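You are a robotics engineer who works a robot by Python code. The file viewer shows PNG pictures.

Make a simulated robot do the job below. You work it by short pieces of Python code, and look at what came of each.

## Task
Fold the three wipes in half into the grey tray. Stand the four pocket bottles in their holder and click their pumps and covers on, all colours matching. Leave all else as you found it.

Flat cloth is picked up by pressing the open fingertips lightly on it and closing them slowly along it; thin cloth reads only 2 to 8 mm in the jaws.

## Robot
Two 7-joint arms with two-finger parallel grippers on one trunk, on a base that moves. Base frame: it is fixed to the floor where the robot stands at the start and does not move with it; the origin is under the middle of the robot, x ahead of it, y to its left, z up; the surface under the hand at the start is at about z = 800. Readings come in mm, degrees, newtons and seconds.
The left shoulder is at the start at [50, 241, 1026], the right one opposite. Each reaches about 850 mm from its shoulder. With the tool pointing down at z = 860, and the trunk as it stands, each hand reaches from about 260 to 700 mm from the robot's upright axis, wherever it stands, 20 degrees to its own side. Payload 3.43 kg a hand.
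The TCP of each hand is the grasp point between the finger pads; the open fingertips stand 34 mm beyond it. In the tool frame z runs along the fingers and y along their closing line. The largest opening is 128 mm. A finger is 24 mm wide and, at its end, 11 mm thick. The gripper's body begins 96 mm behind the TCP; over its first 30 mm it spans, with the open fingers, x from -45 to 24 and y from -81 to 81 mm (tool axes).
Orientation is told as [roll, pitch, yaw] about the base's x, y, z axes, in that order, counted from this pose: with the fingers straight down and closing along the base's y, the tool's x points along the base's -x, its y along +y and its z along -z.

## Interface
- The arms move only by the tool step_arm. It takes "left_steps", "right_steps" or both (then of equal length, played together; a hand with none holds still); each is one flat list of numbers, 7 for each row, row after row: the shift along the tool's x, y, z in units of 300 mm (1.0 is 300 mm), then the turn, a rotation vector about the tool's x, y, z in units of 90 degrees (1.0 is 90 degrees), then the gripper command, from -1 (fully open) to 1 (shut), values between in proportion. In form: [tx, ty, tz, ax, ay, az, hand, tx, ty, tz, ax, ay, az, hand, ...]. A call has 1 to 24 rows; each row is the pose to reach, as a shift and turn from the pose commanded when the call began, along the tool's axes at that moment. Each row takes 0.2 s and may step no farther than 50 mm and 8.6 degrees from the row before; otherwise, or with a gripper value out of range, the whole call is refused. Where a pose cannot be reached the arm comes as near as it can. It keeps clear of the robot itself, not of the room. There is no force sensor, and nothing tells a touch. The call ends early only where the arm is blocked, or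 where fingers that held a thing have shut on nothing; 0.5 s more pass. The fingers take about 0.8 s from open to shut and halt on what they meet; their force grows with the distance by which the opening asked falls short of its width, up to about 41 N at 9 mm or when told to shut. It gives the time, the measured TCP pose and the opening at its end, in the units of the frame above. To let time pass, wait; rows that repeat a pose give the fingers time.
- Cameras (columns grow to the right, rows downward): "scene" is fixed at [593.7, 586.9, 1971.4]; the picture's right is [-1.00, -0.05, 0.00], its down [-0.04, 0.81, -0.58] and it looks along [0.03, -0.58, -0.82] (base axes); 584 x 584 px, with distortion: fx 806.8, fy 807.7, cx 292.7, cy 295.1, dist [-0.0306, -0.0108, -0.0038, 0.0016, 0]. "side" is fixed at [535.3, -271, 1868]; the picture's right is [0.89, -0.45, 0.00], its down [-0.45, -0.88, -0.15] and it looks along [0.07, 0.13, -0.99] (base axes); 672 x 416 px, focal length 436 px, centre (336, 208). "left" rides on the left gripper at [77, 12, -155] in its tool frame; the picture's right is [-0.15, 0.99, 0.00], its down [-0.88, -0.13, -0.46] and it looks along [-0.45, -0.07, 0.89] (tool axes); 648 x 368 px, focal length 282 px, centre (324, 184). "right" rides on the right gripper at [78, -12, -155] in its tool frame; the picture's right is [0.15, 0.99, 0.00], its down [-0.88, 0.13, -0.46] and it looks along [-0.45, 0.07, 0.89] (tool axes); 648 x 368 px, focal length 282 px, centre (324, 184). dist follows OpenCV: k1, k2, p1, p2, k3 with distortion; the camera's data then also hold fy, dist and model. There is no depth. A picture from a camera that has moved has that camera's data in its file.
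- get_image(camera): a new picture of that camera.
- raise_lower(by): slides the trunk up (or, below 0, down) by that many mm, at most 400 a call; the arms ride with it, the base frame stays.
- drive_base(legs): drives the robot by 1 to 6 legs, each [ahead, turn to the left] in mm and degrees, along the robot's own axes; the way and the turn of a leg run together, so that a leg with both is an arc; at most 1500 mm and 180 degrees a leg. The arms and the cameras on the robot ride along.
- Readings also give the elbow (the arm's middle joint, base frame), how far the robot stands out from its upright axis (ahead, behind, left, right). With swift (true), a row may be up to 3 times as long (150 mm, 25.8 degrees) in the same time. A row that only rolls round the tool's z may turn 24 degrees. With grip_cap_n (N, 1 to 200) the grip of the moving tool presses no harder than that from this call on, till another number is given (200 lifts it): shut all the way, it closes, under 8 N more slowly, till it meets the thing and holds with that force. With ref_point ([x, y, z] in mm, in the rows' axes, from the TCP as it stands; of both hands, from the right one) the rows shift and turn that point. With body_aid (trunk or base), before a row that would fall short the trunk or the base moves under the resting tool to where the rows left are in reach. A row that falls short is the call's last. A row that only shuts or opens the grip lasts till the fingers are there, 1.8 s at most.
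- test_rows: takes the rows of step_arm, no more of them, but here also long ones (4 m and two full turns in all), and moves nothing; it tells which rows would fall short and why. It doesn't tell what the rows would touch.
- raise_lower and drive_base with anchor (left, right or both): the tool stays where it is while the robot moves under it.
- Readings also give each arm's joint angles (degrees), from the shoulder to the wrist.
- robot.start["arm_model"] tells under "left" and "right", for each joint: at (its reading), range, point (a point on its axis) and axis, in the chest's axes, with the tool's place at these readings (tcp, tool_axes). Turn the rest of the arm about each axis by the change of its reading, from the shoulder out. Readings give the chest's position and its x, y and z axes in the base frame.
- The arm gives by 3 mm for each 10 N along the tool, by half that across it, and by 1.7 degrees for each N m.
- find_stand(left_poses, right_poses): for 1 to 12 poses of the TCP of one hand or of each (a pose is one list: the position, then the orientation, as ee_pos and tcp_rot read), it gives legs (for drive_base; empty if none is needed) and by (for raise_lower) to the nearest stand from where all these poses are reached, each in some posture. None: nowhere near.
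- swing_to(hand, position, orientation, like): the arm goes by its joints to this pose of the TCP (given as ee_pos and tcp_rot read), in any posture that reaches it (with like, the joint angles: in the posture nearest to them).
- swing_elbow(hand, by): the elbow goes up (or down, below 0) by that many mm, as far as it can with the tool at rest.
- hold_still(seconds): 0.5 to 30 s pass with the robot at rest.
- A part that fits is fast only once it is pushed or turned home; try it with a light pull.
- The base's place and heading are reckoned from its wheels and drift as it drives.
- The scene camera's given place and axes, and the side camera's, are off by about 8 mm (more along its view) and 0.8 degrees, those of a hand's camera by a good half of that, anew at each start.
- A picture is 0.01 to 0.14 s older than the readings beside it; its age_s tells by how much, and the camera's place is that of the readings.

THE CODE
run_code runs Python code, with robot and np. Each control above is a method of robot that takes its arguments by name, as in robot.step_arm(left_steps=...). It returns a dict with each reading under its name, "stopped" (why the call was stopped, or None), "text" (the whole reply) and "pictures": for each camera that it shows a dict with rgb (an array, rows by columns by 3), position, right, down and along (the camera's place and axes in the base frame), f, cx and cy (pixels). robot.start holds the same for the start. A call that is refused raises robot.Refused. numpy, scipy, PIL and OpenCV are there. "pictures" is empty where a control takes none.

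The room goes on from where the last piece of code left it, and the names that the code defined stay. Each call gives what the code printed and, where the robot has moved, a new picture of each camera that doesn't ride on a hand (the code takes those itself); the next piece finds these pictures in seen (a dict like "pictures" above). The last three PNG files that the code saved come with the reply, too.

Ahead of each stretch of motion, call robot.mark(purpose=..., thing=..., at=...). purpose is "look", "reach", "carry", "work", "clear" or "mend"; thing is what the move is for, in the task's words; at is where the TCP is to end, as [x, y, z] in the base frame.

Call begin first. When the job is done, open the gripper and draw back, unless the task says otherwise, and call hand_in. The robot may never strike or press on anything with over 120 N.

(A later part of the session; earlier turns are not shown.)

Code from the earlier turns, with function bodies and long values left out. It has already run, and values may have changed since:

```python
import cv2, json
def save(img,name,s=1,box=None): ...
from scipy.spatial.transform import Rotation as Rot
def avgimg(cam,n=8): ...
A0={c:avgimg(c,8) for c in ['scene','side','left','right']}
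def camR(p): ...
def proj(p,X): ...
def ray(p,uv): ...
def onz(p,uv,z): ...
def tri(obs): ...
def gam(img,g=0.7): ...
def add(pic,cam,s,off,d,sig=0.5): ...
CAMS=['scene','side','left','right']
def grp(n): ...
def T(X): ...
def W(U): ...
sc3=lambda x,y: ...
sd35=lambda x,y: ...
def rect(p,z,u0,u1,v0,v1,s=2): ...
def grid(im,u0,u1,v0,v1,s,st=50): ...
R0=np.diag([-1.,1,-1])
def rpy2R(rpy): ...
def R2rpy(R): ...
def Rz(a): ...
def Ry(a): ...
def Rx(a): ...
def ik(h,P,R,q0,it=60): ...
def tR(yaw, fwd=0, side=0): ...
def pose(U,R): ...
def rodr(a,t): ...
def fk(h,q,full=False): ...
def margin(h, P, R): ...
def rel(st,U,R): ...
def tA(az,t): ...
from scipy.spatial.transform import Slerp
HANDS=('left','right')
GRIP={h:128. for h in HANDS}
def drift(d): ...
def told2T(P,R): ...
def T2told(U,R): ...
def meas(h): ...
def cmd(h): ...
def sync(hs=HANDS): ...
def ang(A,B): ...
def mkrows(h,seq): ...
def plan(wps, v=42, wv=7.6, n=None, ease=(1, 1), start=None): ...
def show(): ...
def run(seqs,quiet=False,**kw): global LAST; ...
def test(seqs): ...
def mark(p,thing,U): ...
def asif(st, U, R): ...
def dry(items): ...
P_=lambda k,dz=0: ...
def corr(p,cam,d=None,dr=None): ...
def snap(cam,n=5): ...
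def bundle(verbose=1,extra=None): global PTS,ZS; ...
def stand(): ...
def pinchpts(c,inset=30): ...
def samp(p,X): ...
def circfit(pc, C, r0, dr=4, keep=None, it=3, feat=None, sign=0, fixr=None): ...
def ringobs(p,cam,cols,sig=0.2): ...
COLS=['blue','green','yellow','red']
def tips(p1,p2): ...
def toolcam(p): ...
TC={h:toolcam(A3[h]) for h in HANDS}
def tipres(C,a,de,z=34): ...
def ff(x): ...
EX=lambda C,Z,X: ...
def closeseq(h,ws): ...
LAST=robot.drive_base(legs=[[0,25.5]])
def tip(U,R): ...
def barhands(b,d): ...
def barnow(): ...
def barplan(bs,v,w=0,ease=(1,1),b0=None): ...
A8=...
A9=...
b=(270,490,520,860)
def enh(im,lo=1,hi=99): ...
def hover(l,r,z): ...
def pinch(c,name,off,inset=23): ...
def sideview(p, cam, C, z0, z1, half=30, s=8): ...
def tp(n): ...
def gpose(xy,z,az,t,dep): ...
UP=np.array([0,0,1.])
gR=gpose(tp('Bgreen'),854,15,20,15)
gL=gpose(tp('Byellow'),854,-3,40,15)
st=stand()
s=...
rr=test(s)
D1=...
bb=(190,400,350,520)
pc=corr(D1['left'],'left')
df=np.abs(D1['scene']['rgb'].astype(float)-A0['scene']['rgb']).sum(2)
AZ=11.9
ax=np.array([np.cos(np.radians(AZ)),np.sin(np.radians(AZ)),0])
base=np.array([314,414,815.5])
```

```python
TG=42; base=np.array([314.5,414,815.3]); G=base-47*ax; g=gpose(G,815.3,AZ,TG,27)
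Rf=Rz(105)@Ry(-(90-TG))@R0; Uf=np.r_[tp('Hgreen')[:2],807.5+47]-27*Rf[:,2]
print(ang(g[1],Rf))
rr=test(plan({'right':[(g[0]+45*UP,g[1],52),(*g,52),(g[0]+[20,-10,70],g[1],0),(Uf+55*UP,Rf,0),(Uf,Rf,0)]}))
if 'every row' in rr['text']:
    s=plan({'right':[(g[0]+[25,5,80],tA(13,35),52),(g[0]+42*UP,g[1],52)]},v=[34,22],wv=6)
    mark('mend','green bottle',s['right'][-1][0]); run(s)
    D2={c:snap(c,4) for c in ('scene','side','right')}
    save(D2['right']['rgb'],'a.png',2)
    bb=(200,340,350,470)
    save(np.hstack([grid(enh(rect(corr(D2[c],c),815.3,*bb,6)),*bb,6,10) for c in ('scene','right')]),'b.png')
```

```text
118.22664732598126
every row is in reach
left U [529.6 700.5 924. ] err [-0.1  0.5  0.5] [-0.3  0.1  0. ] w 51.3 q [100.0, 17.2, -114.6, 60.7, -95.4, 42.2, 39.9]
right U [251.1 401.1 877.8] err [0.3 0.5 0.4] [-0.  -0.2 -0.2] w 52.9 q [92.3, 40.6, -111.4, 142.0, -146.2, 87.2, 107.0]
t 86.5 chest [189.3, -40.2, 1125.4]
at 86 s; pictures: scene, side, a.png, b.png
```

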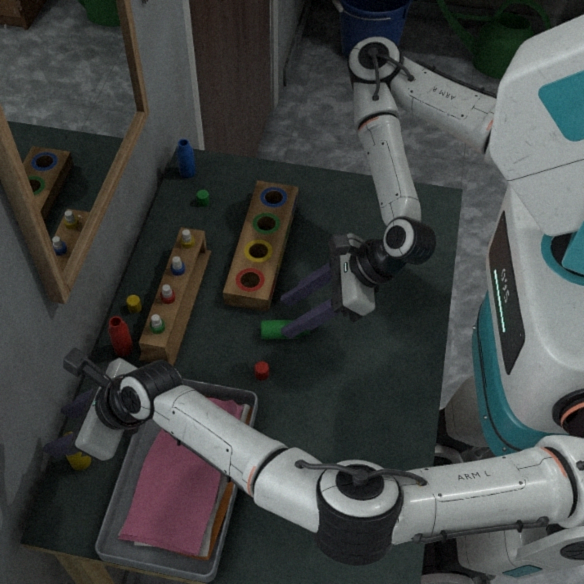

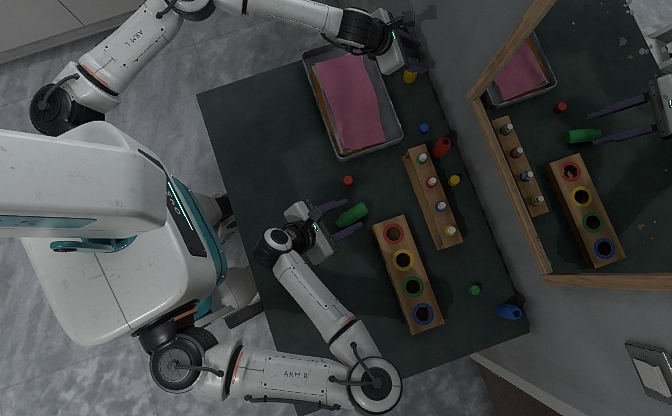

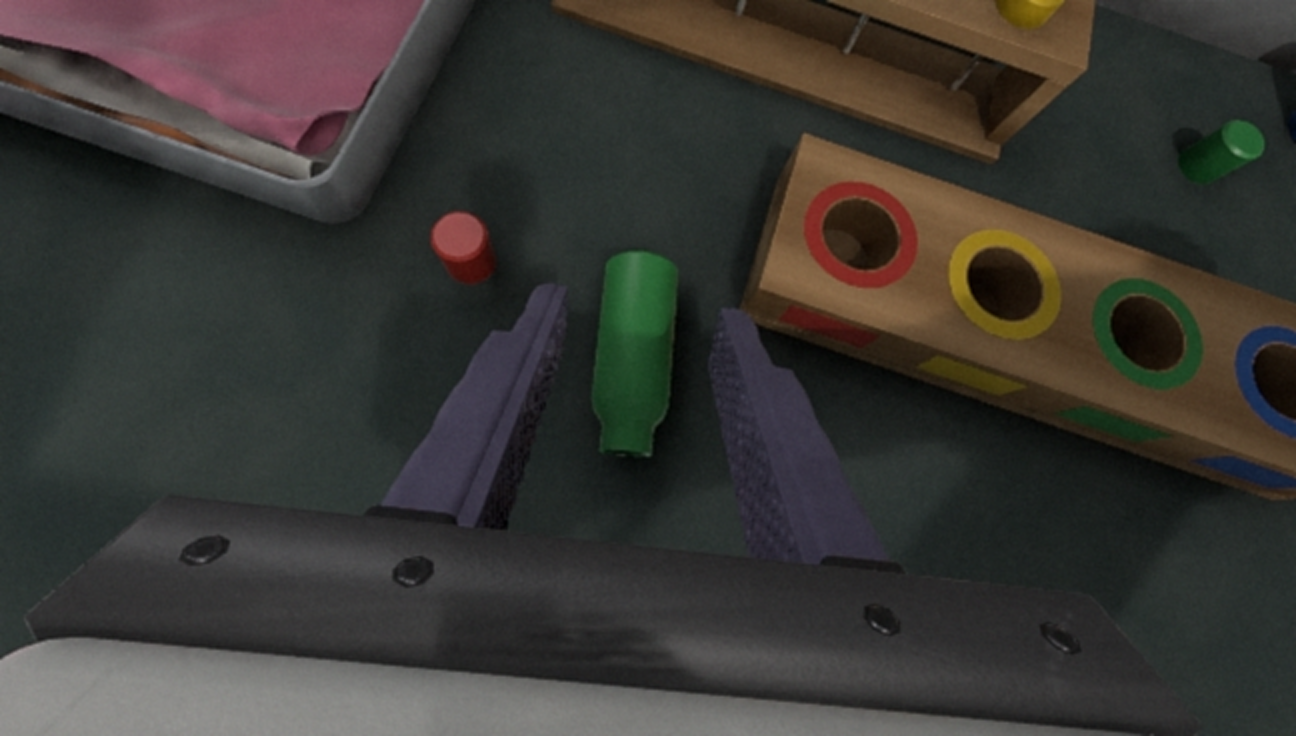

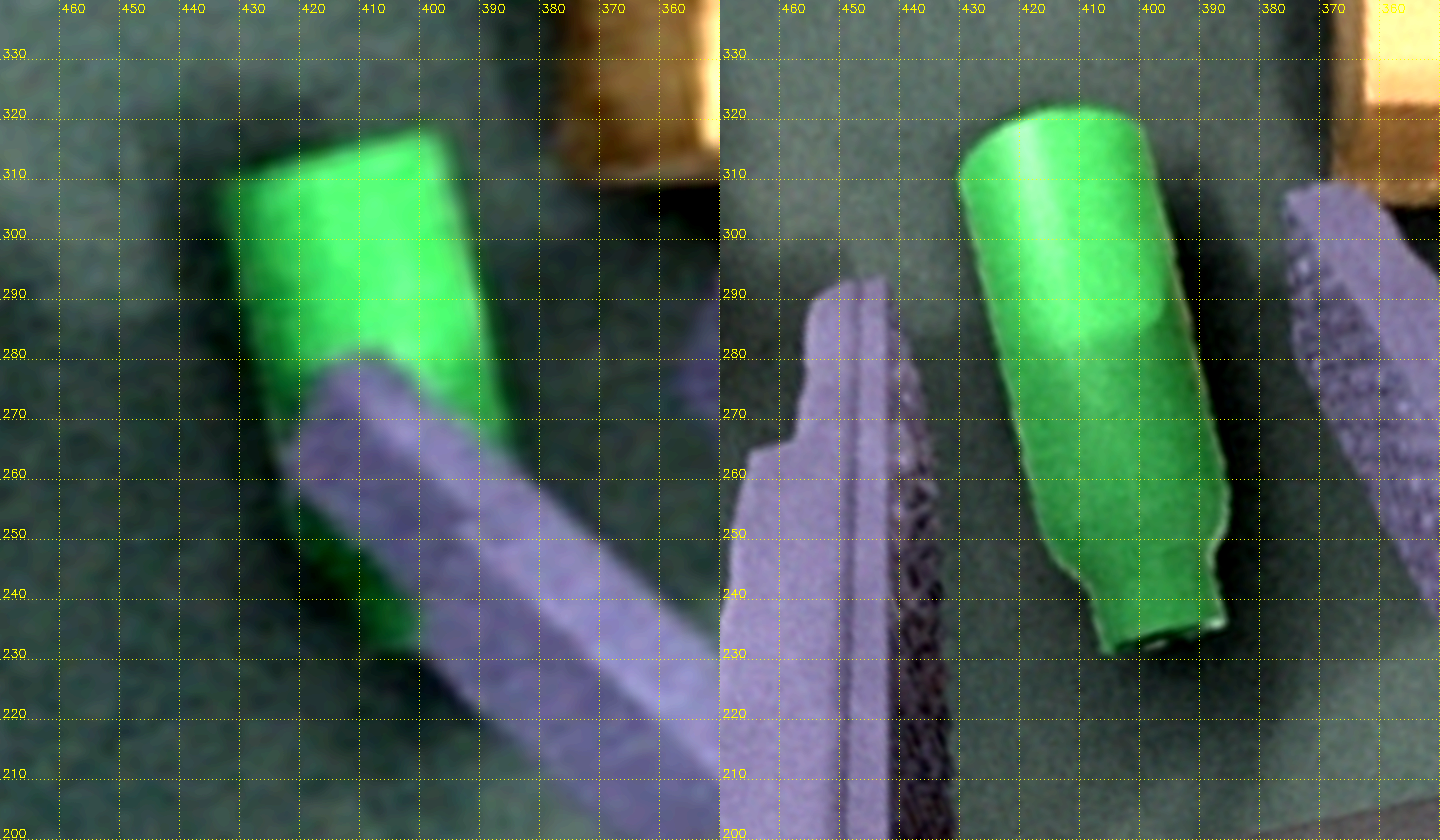

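```python
ringobs(D2['right'],'right',['red','yellow','green'])
AZ=12.9; ax=np.array([np.cos(np.radians(AZ)),np.sin(np.radians(AZ)),0]); base=np.array([314.5,414.7,815.3]); G=base-47*ax; g=gpose(G,815.5,AZ,TG,27)
s=plan({'right':[(g[0]+10*UP,g[1],50),(*g,48)]},v=[16,7])
s['right'].append((*g,0))
mark('mend','green bottle',g[0]); run(s,grip_cap_n=30)
D3=snap('right',4)
assert 27<LAST['right_width']<34
# bottle in the tool frame
def inhand(h,basept,axis):
    U,R=meas(h); return R.T@(np.array(basept)-U),R.T@np.array(axis)
HB=inhand('right',base,-ax); print(HB)
Rf=Rz(105)@Ry(-(90-TG))@R0; print(Rf@HB[1])
Uf=np.r_[tp('Hgreen')[:2],835+22]-Rf@HB[0]
Rm=Slerp([0,1],Rot.from_matrix([g[1],Rf]))(0.5).as_matrix()
s=plan({'right':[(g[0]+[3,0,45],g[1],0),(np.array([305,300,950]),Rm,0),(Uf,Rf,0)]},v=[18,30,25],wv=7)
print(len(s['right']),[int((U+R@HB[0])[2]) for U,R,w in s['right']]); rr=test(s)
if 'every row' in rr['text']:
    mark('mend','green bottle',Uf); run(s)
    D4={c:snap(c,4) for c in ('scene','side','right')}
    save(D3['rgb'],'a.png',2); save(D4['right']['rgb'],'b.png',2); save(gam(D4['scene']['rgb']),'c.png',5,(170,100,370,330))
```

```text
right red [352.8 329.5 834.9] 25.35 0.12 90
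right yellow [352.5 263.6 835.3] 25.46 0.14 90
right green [352.4 197.5 835. ] 25.32 0.17 90
left U [529.6 700.4 923.9] err [-0.1  0.4  0.4] [-0.3  0.1  0. ] w 51.3 q [100.0, 17.2, -114.5, 60.7, -95.4, 42.3, 39.8]
right U [251.1 400.4 835.7] err [0.  0.2 0.1] [-0.1 -0.1 -0.2] w 30.6 q [87.6, 39.9, -116.9, 139.0, -155.0, 84.3, 108.5]
t 89.1 chest [189.3, -40.2, 1124.5]
(array([34.55839705, -0.07808764, 58.68620805]), array([-0.74218694,  0.00413432, -0.67018017]))
[-0.00362569 -0.00244255  0.99999044]
22 [823, 839, 855, 864, 871, 877, 883, 888, 892, 894, 894, 893, 890, 887, 884, 881, 878, 874, 869, 864, 859, 857]
every row is in reach
left U [529.6 700.4 924. ] err [-0.1  0.4  0.5] [-0.3  0.1  0. ] w 51.3 q [100.0, 17.2, -114.6, 60.7, -95.4, 42.2, 39.8]
right U [357.7 178.1 922.2] err [0.6 0.4 0.2] [-0.   0.2 -0.2] w 30.4 q [87.2, 65.4, -94.8, 62.8, -40.3, 91.2, 79.7]
t 94.2 chest [189.3, -40.2, 1125.0]
at 94 s; pictures: scene, side, a.png, b.png, c.png
```

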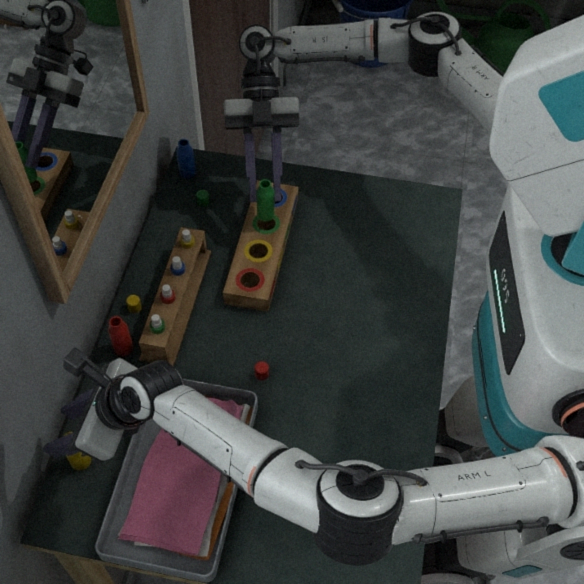

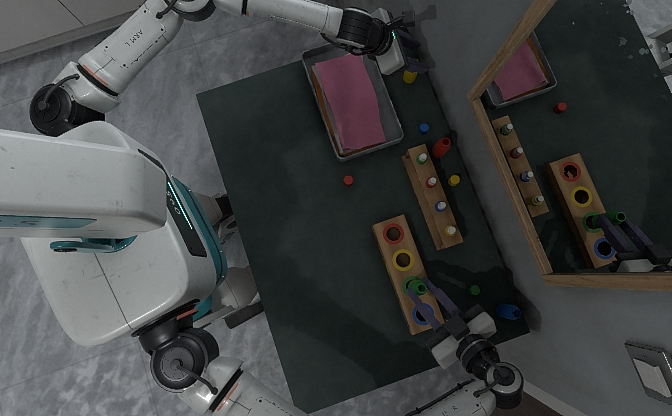

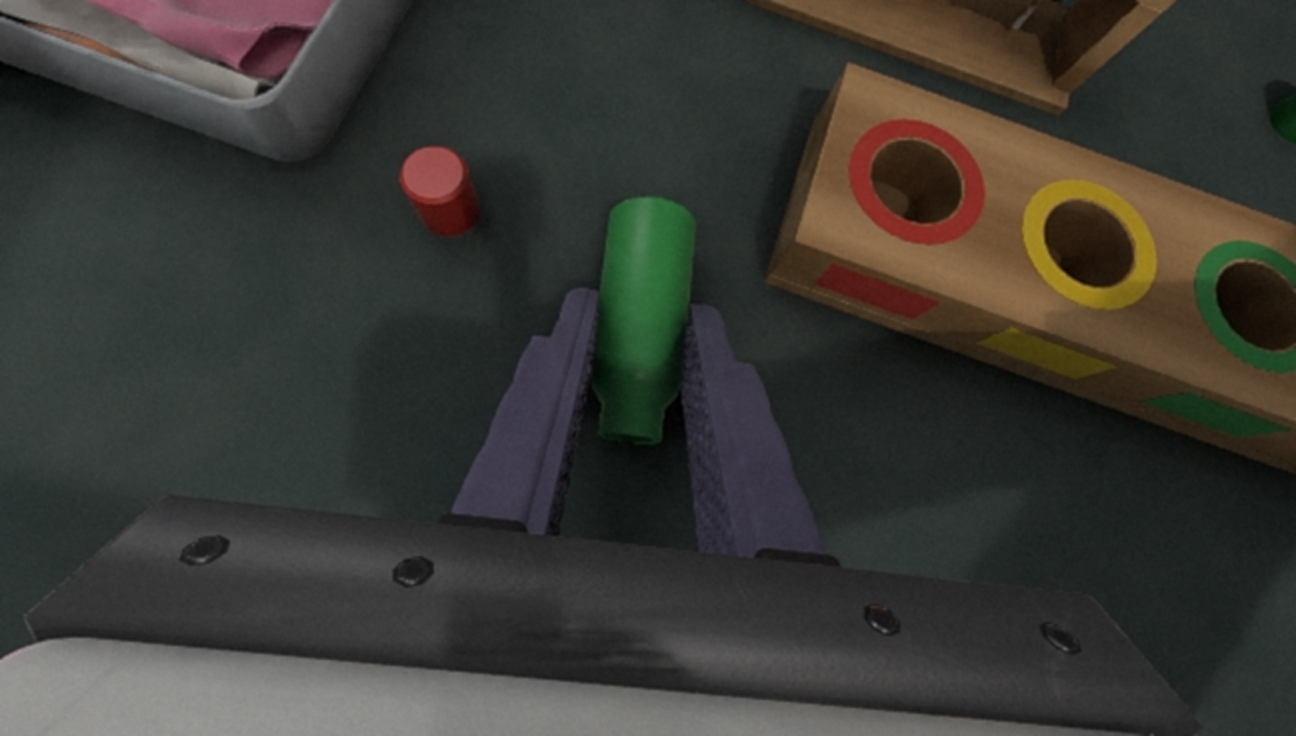

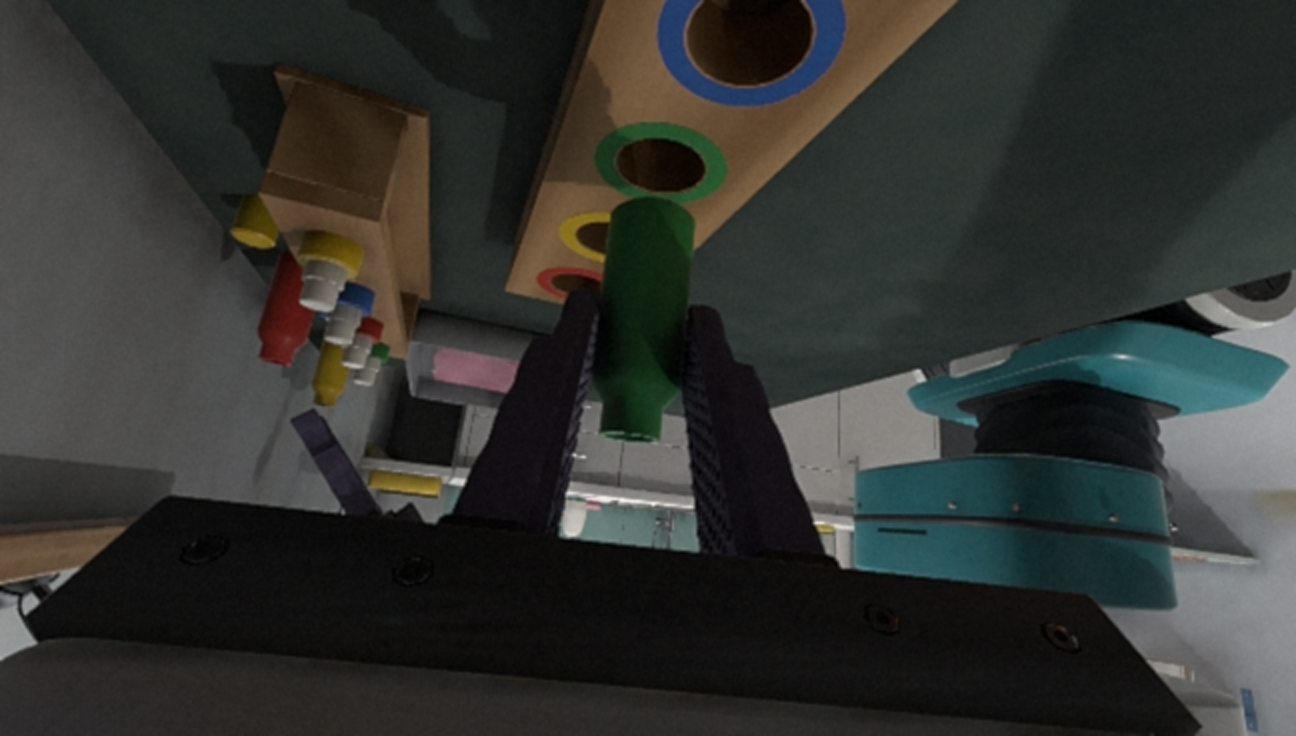

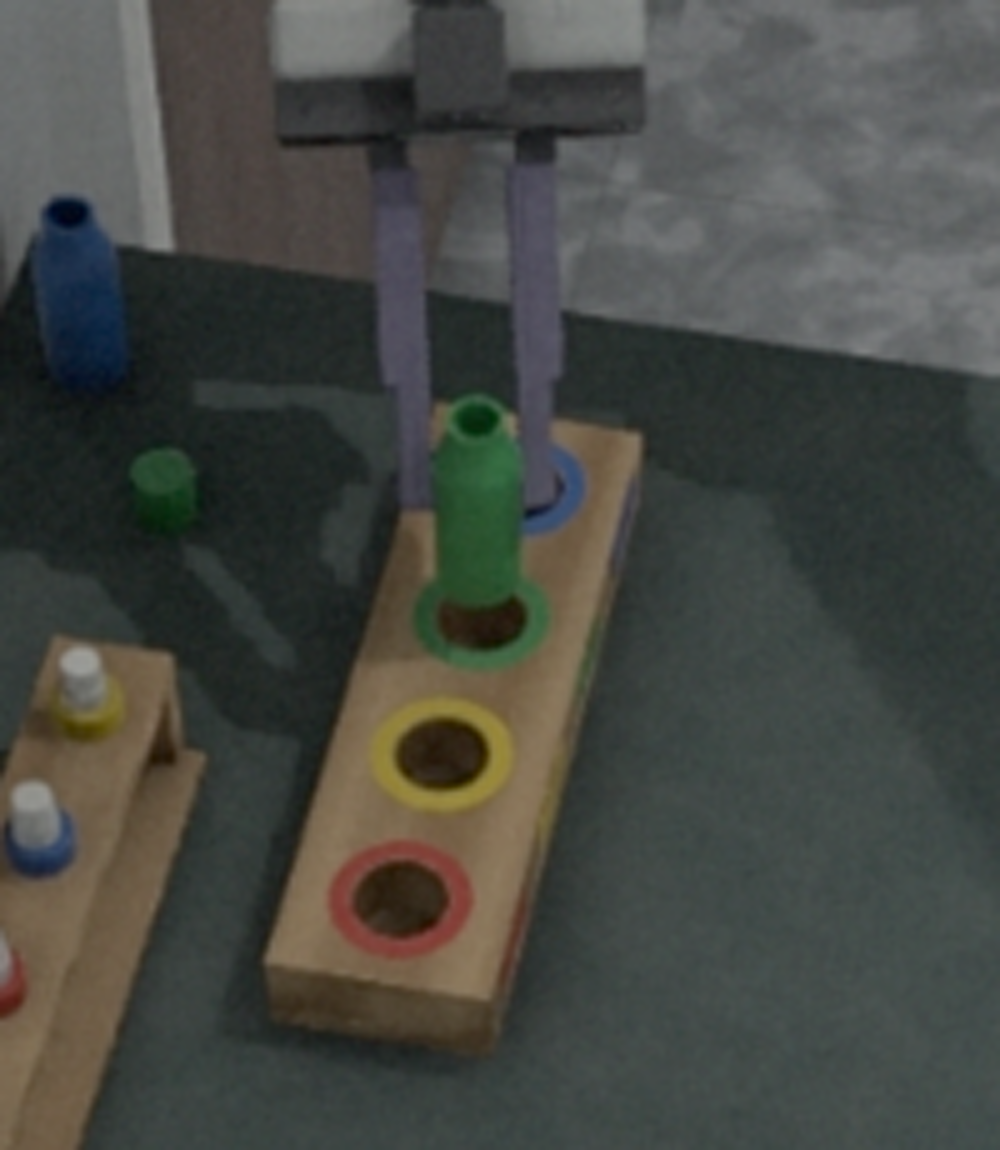

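```python
PROF={'bottle':[(0,15),(1,16),(62,16),(71,10.3),(83,10.3)],'pump':[(0,12.2),(10.8,12.2),(10.8,8.4),(19.5,8.4),(19.5,7.1),(28.8,7.1)],'cover':[(0,11.75),(23.5,11.75)]}
def frame(a):
    a=a/np.linalg.norm(a); e=np.cross(a,[0.3,0.9,0.1]); e/=np.linalg.norm(e); return a,e,np.cross(a,e)
def overlay(p,cam,objs,half=40,s=8,g=0.6,ctr=None):
    pc=corr(p,cam); c=proj(pc,W(ctr if ctr is not None else objs[0][1]+objs[0][2]*PROF[objs[0][0]][-1][0]/2))[0]
    x0,y0=np.round(c-half).astype(int); M=np.array([[s,0,-x0*s+(s-1)/2],[0,s,-y0*s+(s-1)/2]],float)
    im=cv2.warpAffine(gam(pc['rgb'],g),M,(int(2*half*s),int(2*half*s)),flags=cv2.INTER_CUBIC)
    def dots(X,col):
        for u in (proj(pc,W(X))-[x0,y0])*s-0.5: cv2.circle(im,(int(round(u[0])),int(round(u[1]))),1,col,-1)
    cp=T(pc['position']); th=np.radians(np.arange(0,360,10))
    for kind,B,a in objs:
        a,e,f_=frame(np.array(a,float)); ring=np.cos(th)[:,None]*e+np.sin(th)[:,None]*f_
        if kind=='ring':
            for r in(17,25.2): dots(B+r*ring,(0,255,255))
            continue
        pr=PROF[kind]; w=cp-B; w=w-a*(w@a); d=np.linalg.norm(w); w/=d; n=np.cross(a,w)
        for (h0,r0),(h1,r1) in zip(pr,pr[1:]):
            if r0==r1 and d>r0:
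                hs=np.arange(h0,h1,2.5)[:,None]
                for sg in(1,-1): dots(B+hs*a+r0*(sg*np.sqrt(1-(r0/d)**2)*n+r0/d*w),(255,0,255))
        for h,r in {'bottle':[(0,15.5),(83,10.3)],'pump':[(0,12.2),(10.8,12.2),(28.8,7.1)],'cover':[(0,11.75),(23.5,11.75)]}[kind]: dots(B+h*a+r*ring,(255,0,255))
    return im
def held(h,H):
    U,R=meas(h); return U+R@H[0],R@H[1]
B_,a_=held('right',HB); print(B_,a_,tp('Hgreen'))
ringobs(D4['right'],'right',['green'])
ob=[('bottle',B_,a_),('ring',tp('Hgreen'),UP)]
save(np.hstack([overlay(D4['right'],'right',ob,96,4,0.5,B_+25*UP),overlay(D4['scene'],'scene',ob,32,12)]),'a.png')
save(np.hstack([overlay(D3,'right',[('bottle',base,-ax)],96,4,0.5),overlay(D4['side'],'side',ob,24,16)]),'b.png')
```

```text
[352.36421428 197.86720756 857.2493107 ] [-0.00098523 -0.00211501  0.99999728] [351.89070069 197.46199825 834.98022839]
right green [352.  199.6 835. ] 25.47 0.18 77
at 94 s; pictures: a.png, b.png
```

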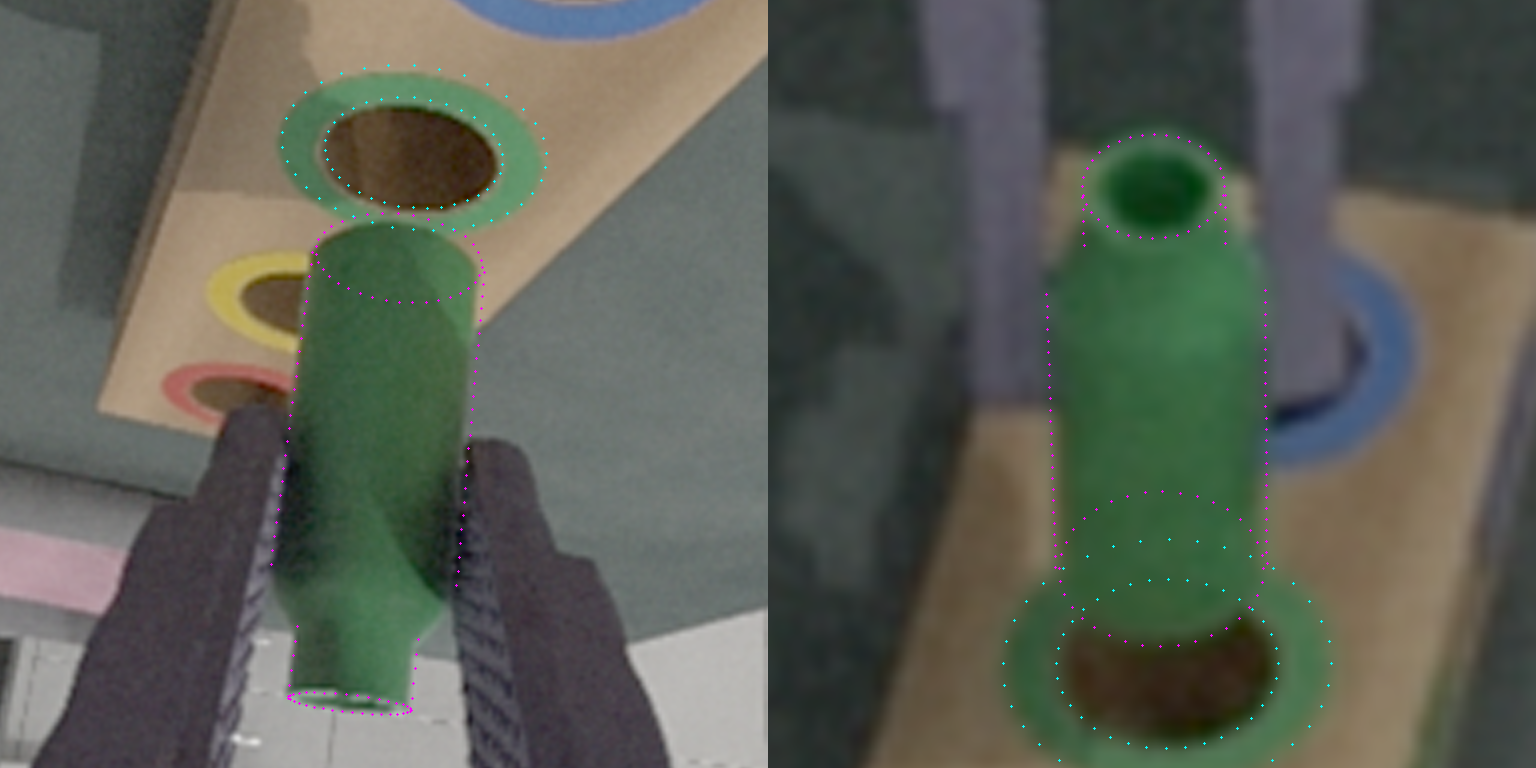

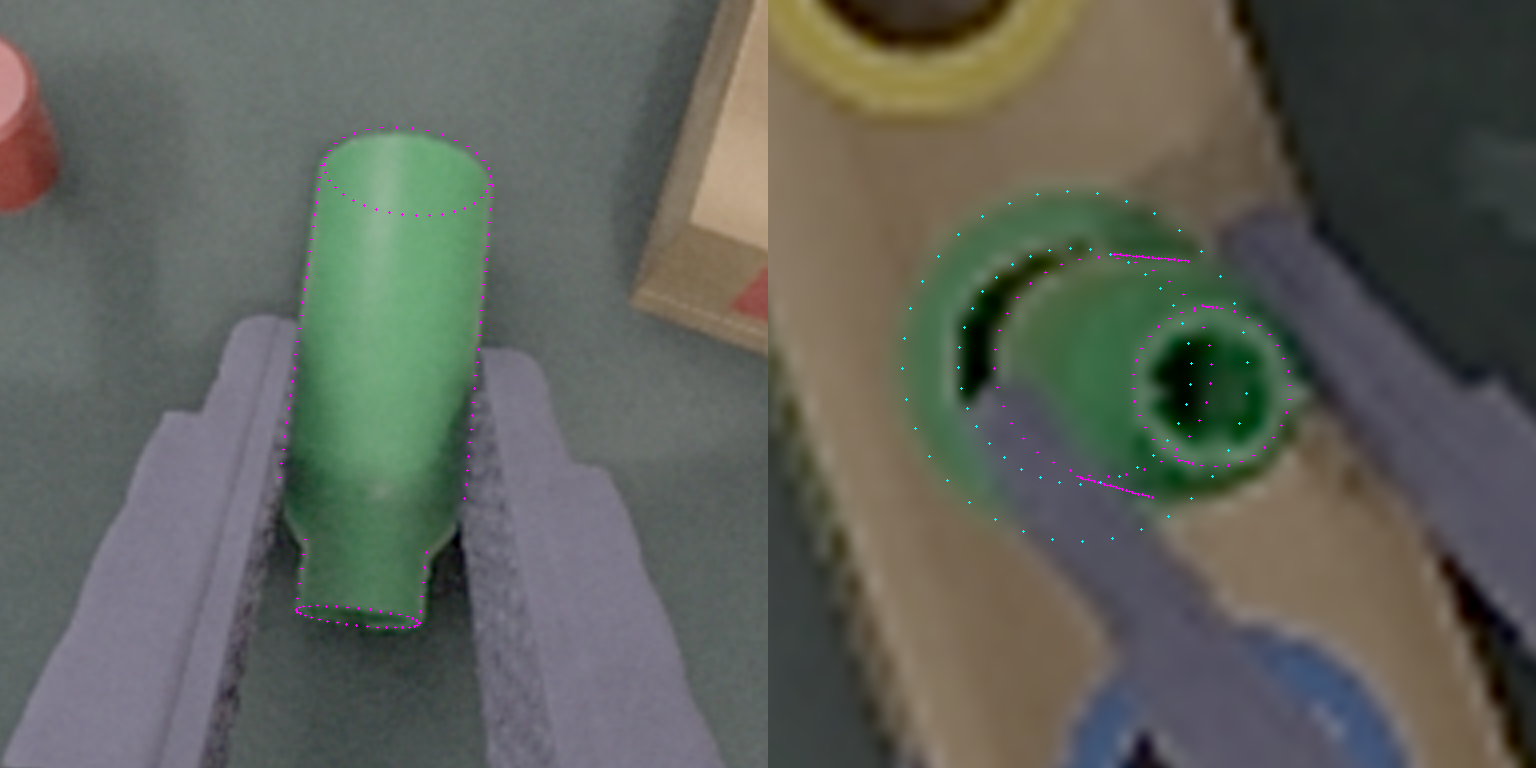

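```python
add(D4['right'],'right',2,(0,0),dict(Pyellow=(319,303),r_fr=(259,193),Cyellow=(254,238),h_fl=(505,291)),0.6)
bundle(1,EX); print([tp('H'+c).round(1) for c in COLS])
def insert(h,H,col,R,name,purpose='carry',off=(0,0)):
    xy=tp('H'+col)[:2]+off; zt=ZS['holder']
    Pz=lambda z:np.r_[xy,z]-R@H[0]
    mark(purpose,name,Pz(zt-28.5))
    run(plan({h:[(Pz(zt+4),R,0),(Pz(zt-7),R,0)]},v=[10,5],ease=(1,0)))
    e=meas(h)[0]-cmd(h)[0]
    if e[2]>2.2: print('HELD BACK',e); return False
    run(plan({h:[(Pz(zt-28.5),R,0)]},v=8,ease=(0,1)))
    print('base at',held(h,H)[0].round(1)); return True
ok=insert('right',HB,'green',Rf,'green bottle',off=(0.1,0.5))
D5={c:snap(c,4) for c in ('scene','right')}
B_,a_=held('right',HB); ob=[('bottle',B_,a_),('ring',tp('Hgreen'),UP)]
save(np.hstack([overlay(D5['right'],'right',ob,96,4,0.5),overlay(D5['scene'],'scene',ob,32,12)]),'a.png')
```

```text
cost 115.6 770
scene [ 6.46  7.46  1.62 -0.32 -0.51  0.46] [2.75 2.75 1.56 0.11 0.11 0.09]
side [ 1.95  0.01 -4.9  -0.13  0.38 -0.49] [3.02 2.78 0.98 0.15 0.16 0.08]
left [ 5.13  3.99 -0.05  0.11 -0.31 -0.19] [0.26 0.29 0.37 0.06 0.05 0.05]
right [ 2.73 -1.78  1.08 -0.08  0.01 -0.08] [0.24 0.29 0.33 0.06 0.05 0.05]
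stand 1 [ 1.61  3.73  0.17  0.03 -0.03  0.41]
stand 2 [ 0.73  0.71 -0.21  0.02  0.02  0.1 ]
{'B': (882.4, 0.6), 'C': (823.0, 0.6), 'P': (888.7, 0.5), 'cloth': (801.2, 0.5), 'holder': (835.6, 0.5), 'rack': (859.5, 0.6), 'table': (799.0, 0.7)}
  outlier left h_fl [1.3 0.6]
  outlier right Cgreen [-1.4  0.2]
[array([351.3, 131.7, 835.7]), array([351.7, 197.8, 835.6]), array([351.6, 263.7, 835.9]), array([351.9, 329.5, 835.5])]
left U [529.3 700.1 924. ] err [-0.1  0.3  0.5] [-0.3  0.1  0. ] w 51.3 q [100.0, 17.2, -114.5, 60.7, -95.4, 42.2, 39.8]
right U [356.9 178.7 893.5] err [-0.1  0.3 -0.1] [-0.   0.2 -0.1] w 30.4 q [83.7, 64.6, -95.0, 61.7, -39.9, 88.9, 76.7]
t 95.4 chest [189.3, -40.3, 1125.0]
left U [529.3 700.2 923.9] err [-0.1  0.4  0.4] [-0.3  0.1  0. ] w 51.3 q [100.0, 17.2, -114.6, 60.7, -95.4, 42.2, 39.8]
right U [357.2 179.1 872.5] err [0.2 0.6 0.4] [-0.   0.2 -0.1] w 30.4 q [81.1, 63.7, -95.2, 60.4, -39.5, 87.4, 74.4]
t 96.5 chest [189.3, -40.2, 1125.0]
base at [351.8 198.9 807.5]
at 97 s; pictures: scene, side, a.png
```

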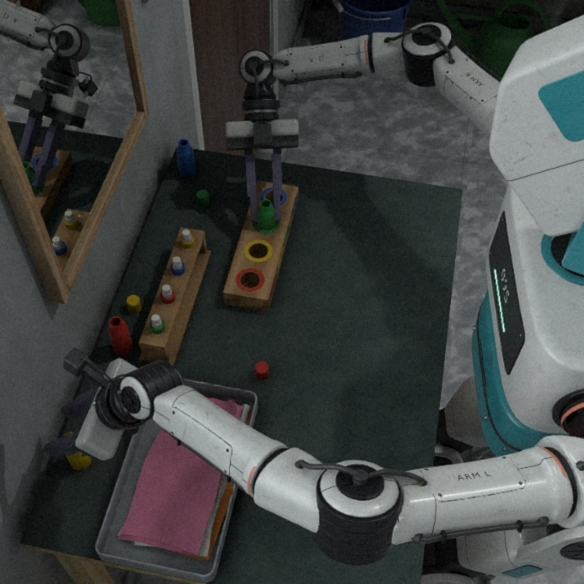

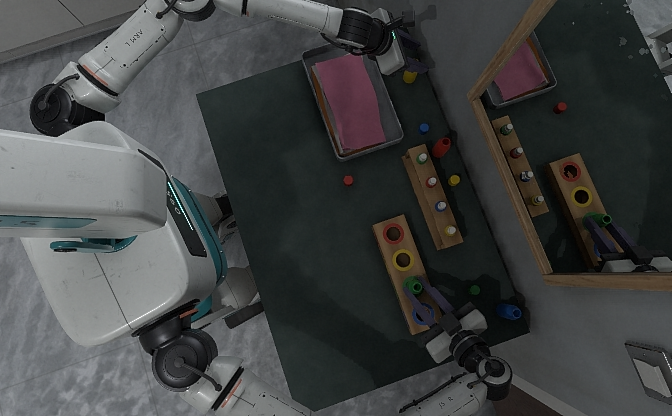

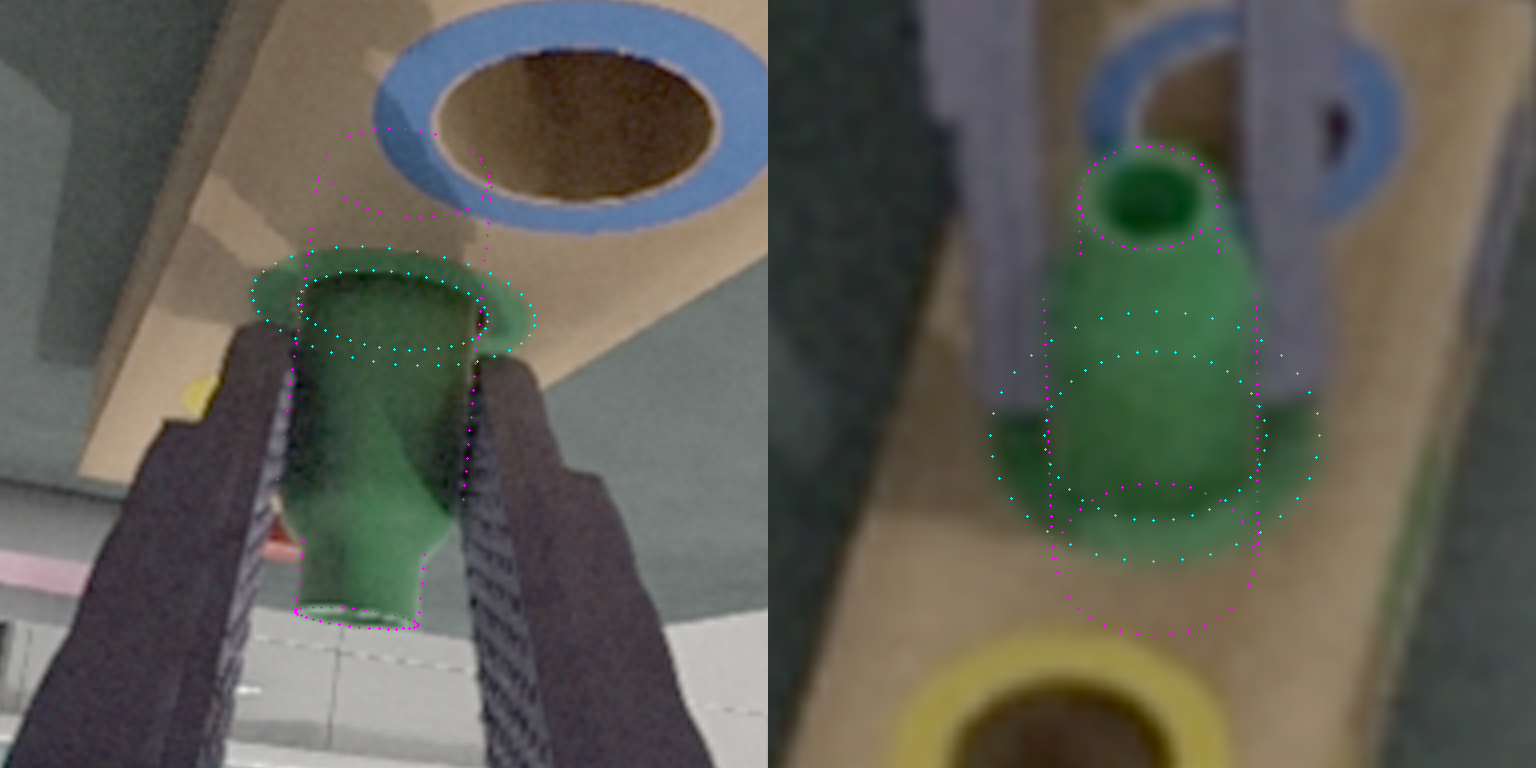

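```python
CYL={}  # name:(u,v,r,z0,z1)
for c in COLS:
    CYL['B'+c]=(*tp('B'+c)[:2],16,799,883); CYL['C'+c]=(*tp('C'+c)[:2],12,799,823); CYL['P'+c]=(*tp('P'+c)[:2],12.3,860,889)
CYL['Bgreen']=(*tp('Hgreen')[:2],16,807,891)
BOX={'holder':(311,392,95,366,799,835.6),'rack':(444,503,256,507,799,860),'tray':(289,464,542,842,799,830),'wall':(583,900,-400,1200,0,2000),'mirror':(555,600,-200,545,985,1800),'table':(0,583,0,841,760,799)}
def handpts(h,w):
    P=[]
    for sg in(1,-1):
        for z in np.arange(34,-97,-6.5):
            th=11 if z>12 else 17 if z>-30 else 22
            for x in(-12,-6,0,6,12):
                for y in(w/2,w/2+th/2,w/2+th): P.append((x,sg*y,z))
    for z in(-96,-126,-155):
        for x in(-45,-22,0,24):
            for y in np.linspace(-81,81,13): P.append((x,y,z))
    c=TC[h]['position']
    P+=[c+np.array([a,b_,d]) for a in(-18,0,18) for b_ in(-16,0,16) for d in(-20,0,14)]
    P+=[(50*np.cos(t),50*np.sin(t),z) for t in np.arange(0,6.28,0.5) for z in(-180,-236,-280)]
    return np.array(P,float)
def clear(h,seq,skip=(),H=None,kind='bottle',lim=22,frm=0):
    best={}; prev=(*cmd(h),GRIP[h]); wm=LAST[h+'_width']
    for i,(U,R,w) in enumerate(seq):
        sl=Slerp([0,1],Rot.from_matrix([prev[1],R]))
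        for f_ in(.25,.5,.75,1):
            if i<frm: break
            Pn=handpts(h,w if w>0 else wm)
            if H is not None:
                a,e,g_=frame(H[1]); ex=[H[0]+hh*a+r*(np.cos(t)*e+np.sin(t)*g_) for hh,r in PROF[kind] for t in np.arange(0,6.28,0.5)]
                if kind=='pump': ex+=[H[0]-hh*a for hh in(15,30,45,53)]
                Pn=np.vstack([Pn,ex])
            X=prev[0]+(U-prev[0])*f_+Pn@sl(f_).as_matrix().T
            D={}
            for n,(u,v,r,z0,z1) in CYL.items(): D[n]=np.hypot(np.maximum(np.hypot(X[:,0]-u,X[:,1]-v)-r,0),np.maximum(X[:,2]-z1,0)).min()
            for n,bx in BOX.items(): D[n]=np.linalg.norm(np.maximum(np.maximum(np.array(bx[::2])-X,X-np.array(bx[1::2])),0),axis=1).min()
            for n,d in D.items():
                if n not in skip and d<best.get(n,(lim,))[0]: best[n]=(round(float(d),1),i)
        prev=(U,R,w)
    print(h,len(seq),'rows; near:',best); return best
print(circfit(corr(D1['left'],'left'),PTS['Byellow'],8.2,2.5,feat=lambda V:V.sum(2),sign=1), T(circfit(corr(D1['left'],'left'),PTS['Byellow'],8.2,2.5,feat=lambda V:V.sum(2),sign=1)[0]), tp('Byellow'))
gL=gpose(tp('Byellow'),854,-3,40,15)
sL=plan({'left':[(gL[0]+12*UP,gL[1],52),(*gL,50)]},v=[16,8])['left']; sL.append((*gL,0))
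Ur,Rr_=cmd('right'); sR=[(Ur,Rr_,50)]*len(sL)
clear('left',sL)
mark('reach','yellow bottle',gL[0]); run({'left':sL,'right':sR},grip_cap_n=30)
HL=inhand('left',np.r_[tp('Byellow')[:2],799.2],UP); HL[0][1]=0; print(HL)
D6={c:snap(c,4) for c in HANDS}
save(np.hstack([overlay(D6['left'],'left',[('bottle',*held('left',HL))],64,6,0.5),overlay(D6['right'],'right',[('bottle',np.r_[tp('Hgreen')[:2],807.5],UP)],96,4,0.5)]),'a.png')
```

```text
(array([930.5910385 ,  92.29947858, 882.37780101]), np.float64(8.230433865166294), np.float64(0.18148216175495813), 85) [538.86180631 698.73605713 882.37780101] [538.86169001 699.2877708  882.37780101]
left 7 rows; near: {'Byellow': (9.0, 5), 'wall': (20.7, 0)}
left U [529.7 700.6 865.9] err [0.4 0.8 0.4] [-0.2  0.1  0.1] w 30.6 q [94.2, 15.9, -116.3, 58.3, -99.8, 37.2, 42.8]
right U [357.2 179.1 872.5] err [0.2 0.6 0.4] [-0.   0.2 -0.1] w 50.4 q [81.1, 63.6, -95.2, 60.4, -39.5, 87.4, 74.4]
t 99.1 chest [189.3, -40.2, 1125.0]
(array([-35.65238544,   0.        ,  57.1240383 ]), array([ 0.64115138,  0.00366258, -0.76740569]))
at 99 s; pictures: scene, side, a.png
```

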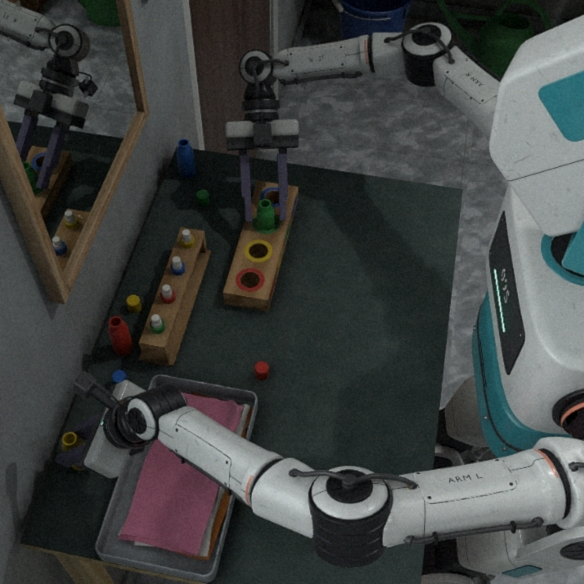

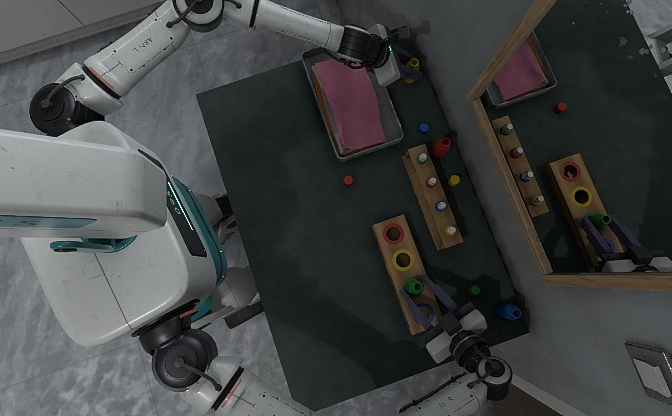

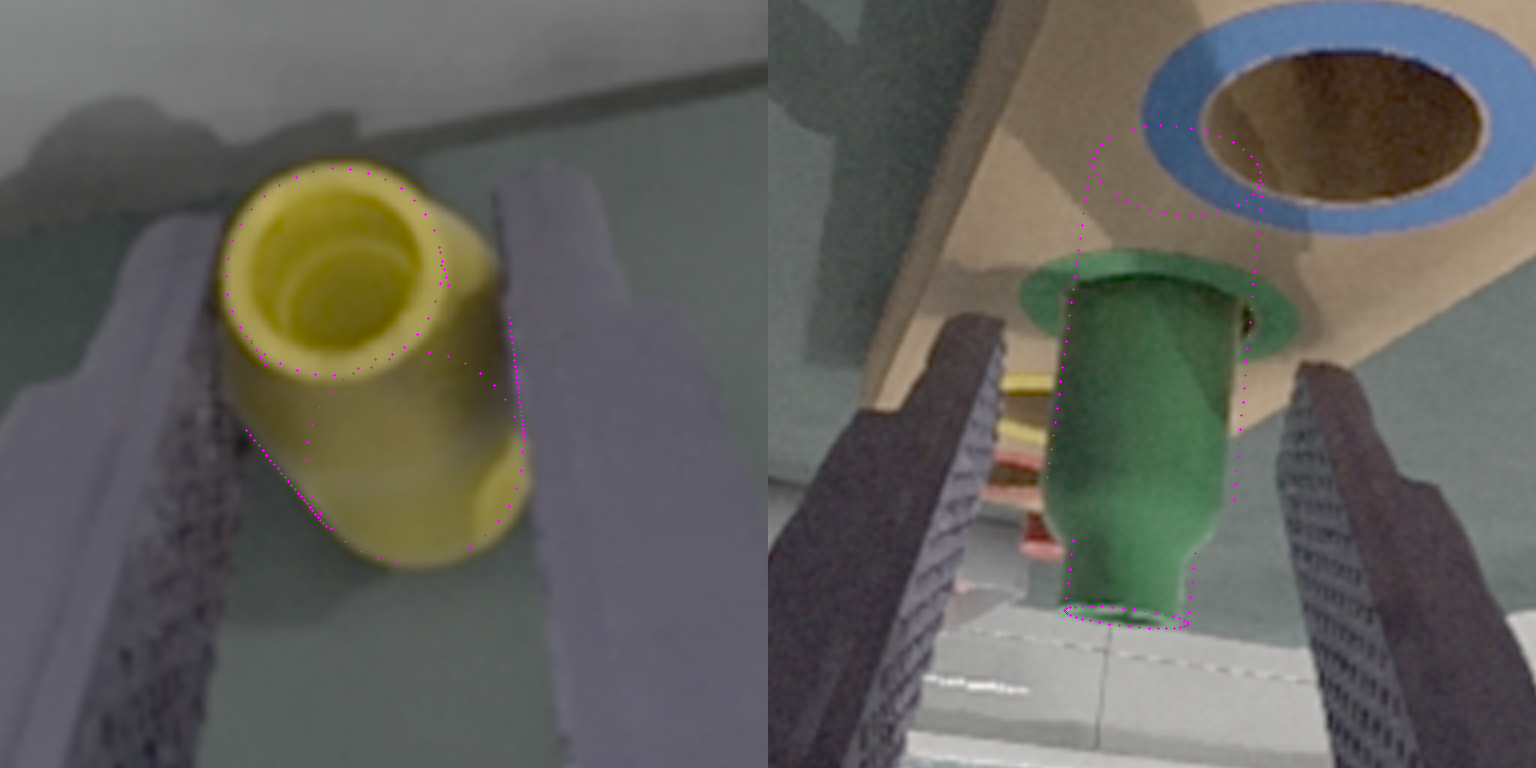

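```python
def pad(s,n): return s+[s[-1]]*(n-len(s))
def both(sl,sr):
    n=max(len(sl),len(sr)); return {'left':pad(sl,n),'right':pad(sr,n)}
gR=gpose(tp('Bblue'),854,-5,28,15); Ur,Rr_=cmd('right')
Rm=Slerp([0,1],Rot.from_matrix([Rr_,gR[1]]))(0.55).as_matrix()
RY=tA(-58,40); UY=np.r_[tp('Hyellow')[:2],835.6+22]-RY@HL[0]
sR=plan({'right':[(Ur-35*Rr_[:,2]+22*UP,Rr_,52),(np.array([430,100,955]),Rm,52),(gR[0]+72*UP,gR[1],52)]},v=[20,26,24],wv=6.5)['right']
sL=plan({'left':[(gL[0]+[-6,0,55],gL[1],0),(np.array([400,580,950]),tA(-25,40),0),(np.array([350,400,945]),tA(-48,40),0),(UY,RY,0)]},v=[20,38,38,30])['left']
clear('right',sR); clear('left',sL,('Byellow',),HL)
s=both(sL,sR); rr=test(s)
```

```text
right 20 rows; near: {'Bgreen': (8.7, 1), 'holder': (7.1, 0), 'mirror': (1.4, 19), 'wall': (20.2, 19)}
left 19 rows; near: {'wall': (21.4, 0), 'table': (2.4, 0), 'holder': (21.9, 18)}
every row is in reach
at 99 s; pictures: scene, side
```

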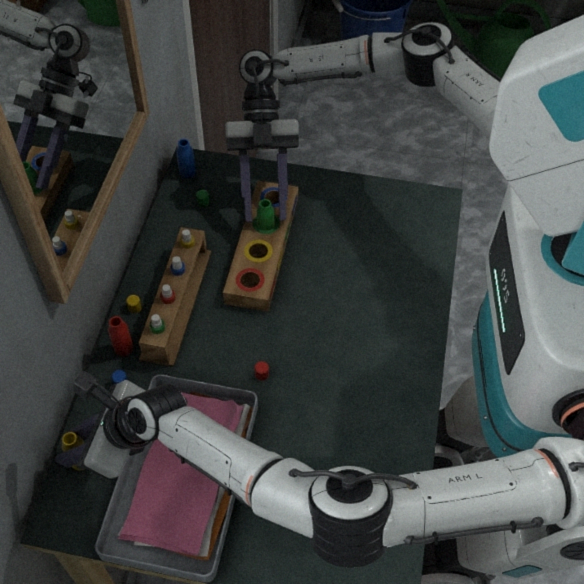

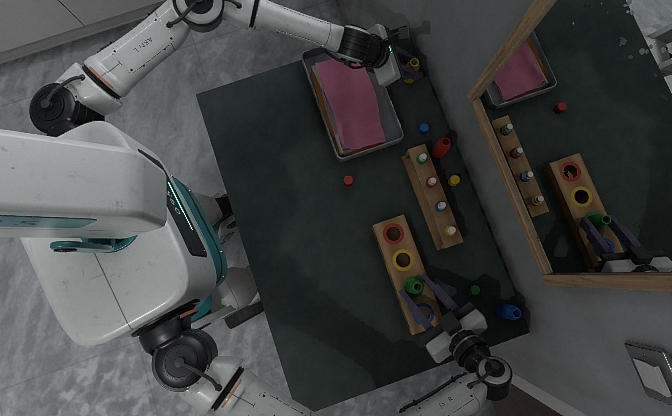

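```python
gR=gpose(tp('Bblue'),854,-5,36,15)
Rm=Slerp([0,1],Rot.from_matrix([Rr_,gR[1]]))(0.55).as_matrix()
sR=plan({'right':[(Ur-35*Rr_[:,2]+24*UP,Rr_,52),(np.array([425,100,958]),Rm,52),(gR[0]+[-6,0,74],gR[1],52)]},v=[20,26,24],wv=6.5)['right']
clear('right',sR,lim=30)
s=both(sL,sR); rr=test(s)
if 'every row' in rr['text']:
    mark('carry','yellow bottle',UY); run(s)
    D7={c:snap(c,4) for c in CAMS}
    ob=[('bottle',*held('left',HL)),('ring',tp('Hyellow'),UP)]; print(held('left',HL))
    save(np.hstack([overlay(D7['left'],'left',ob,64,6,0.5),overlay(D7['right'],'right',[('bottle',np.r_[tp('Bblue')[:2],799.2],UP)],64,6,0.5)]),'a.png')
    save(np.hstack([overlay(D7['scene'],'scene',ob,32,12),overlay(D7['side'],'side',ob,24,16)]),'b.png')
    save(D7['left']['rgb'],'c.png',2)
```

```text
right 21 rows; near: {'Bgreen': (8.8, 1), 'holder': (7.1, 0), 'Bblue': (24.6, 20), 'wall': (24.8, 20)}
every row is in reach
left U [347.  272.1 924.8] err [0.3 0.5 0.5] [-0.1 -0.2 -0.1] w 30.6 q [97.0, -14.2, -103.2, 65.6, -87.6, 40.1, 15.4]
right U [525.6  72.6 940. ] err [ 0.3  0.3 -0.2] [-0.3  0.   0.2] w 50.4 q [97.7, 65.7, -99.7, 78.5, -105.3, 56.7, 32.9]
t 103.9 chest [189.3, -40.2, 1124.7]
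(array([352.18406987, 264.07695788, 858.1534964 ]), array([-0.00797283,  0.00105222,  0.99996766]))
at 104 s; pictures: scene, side, a.png, b.png, c.png
```

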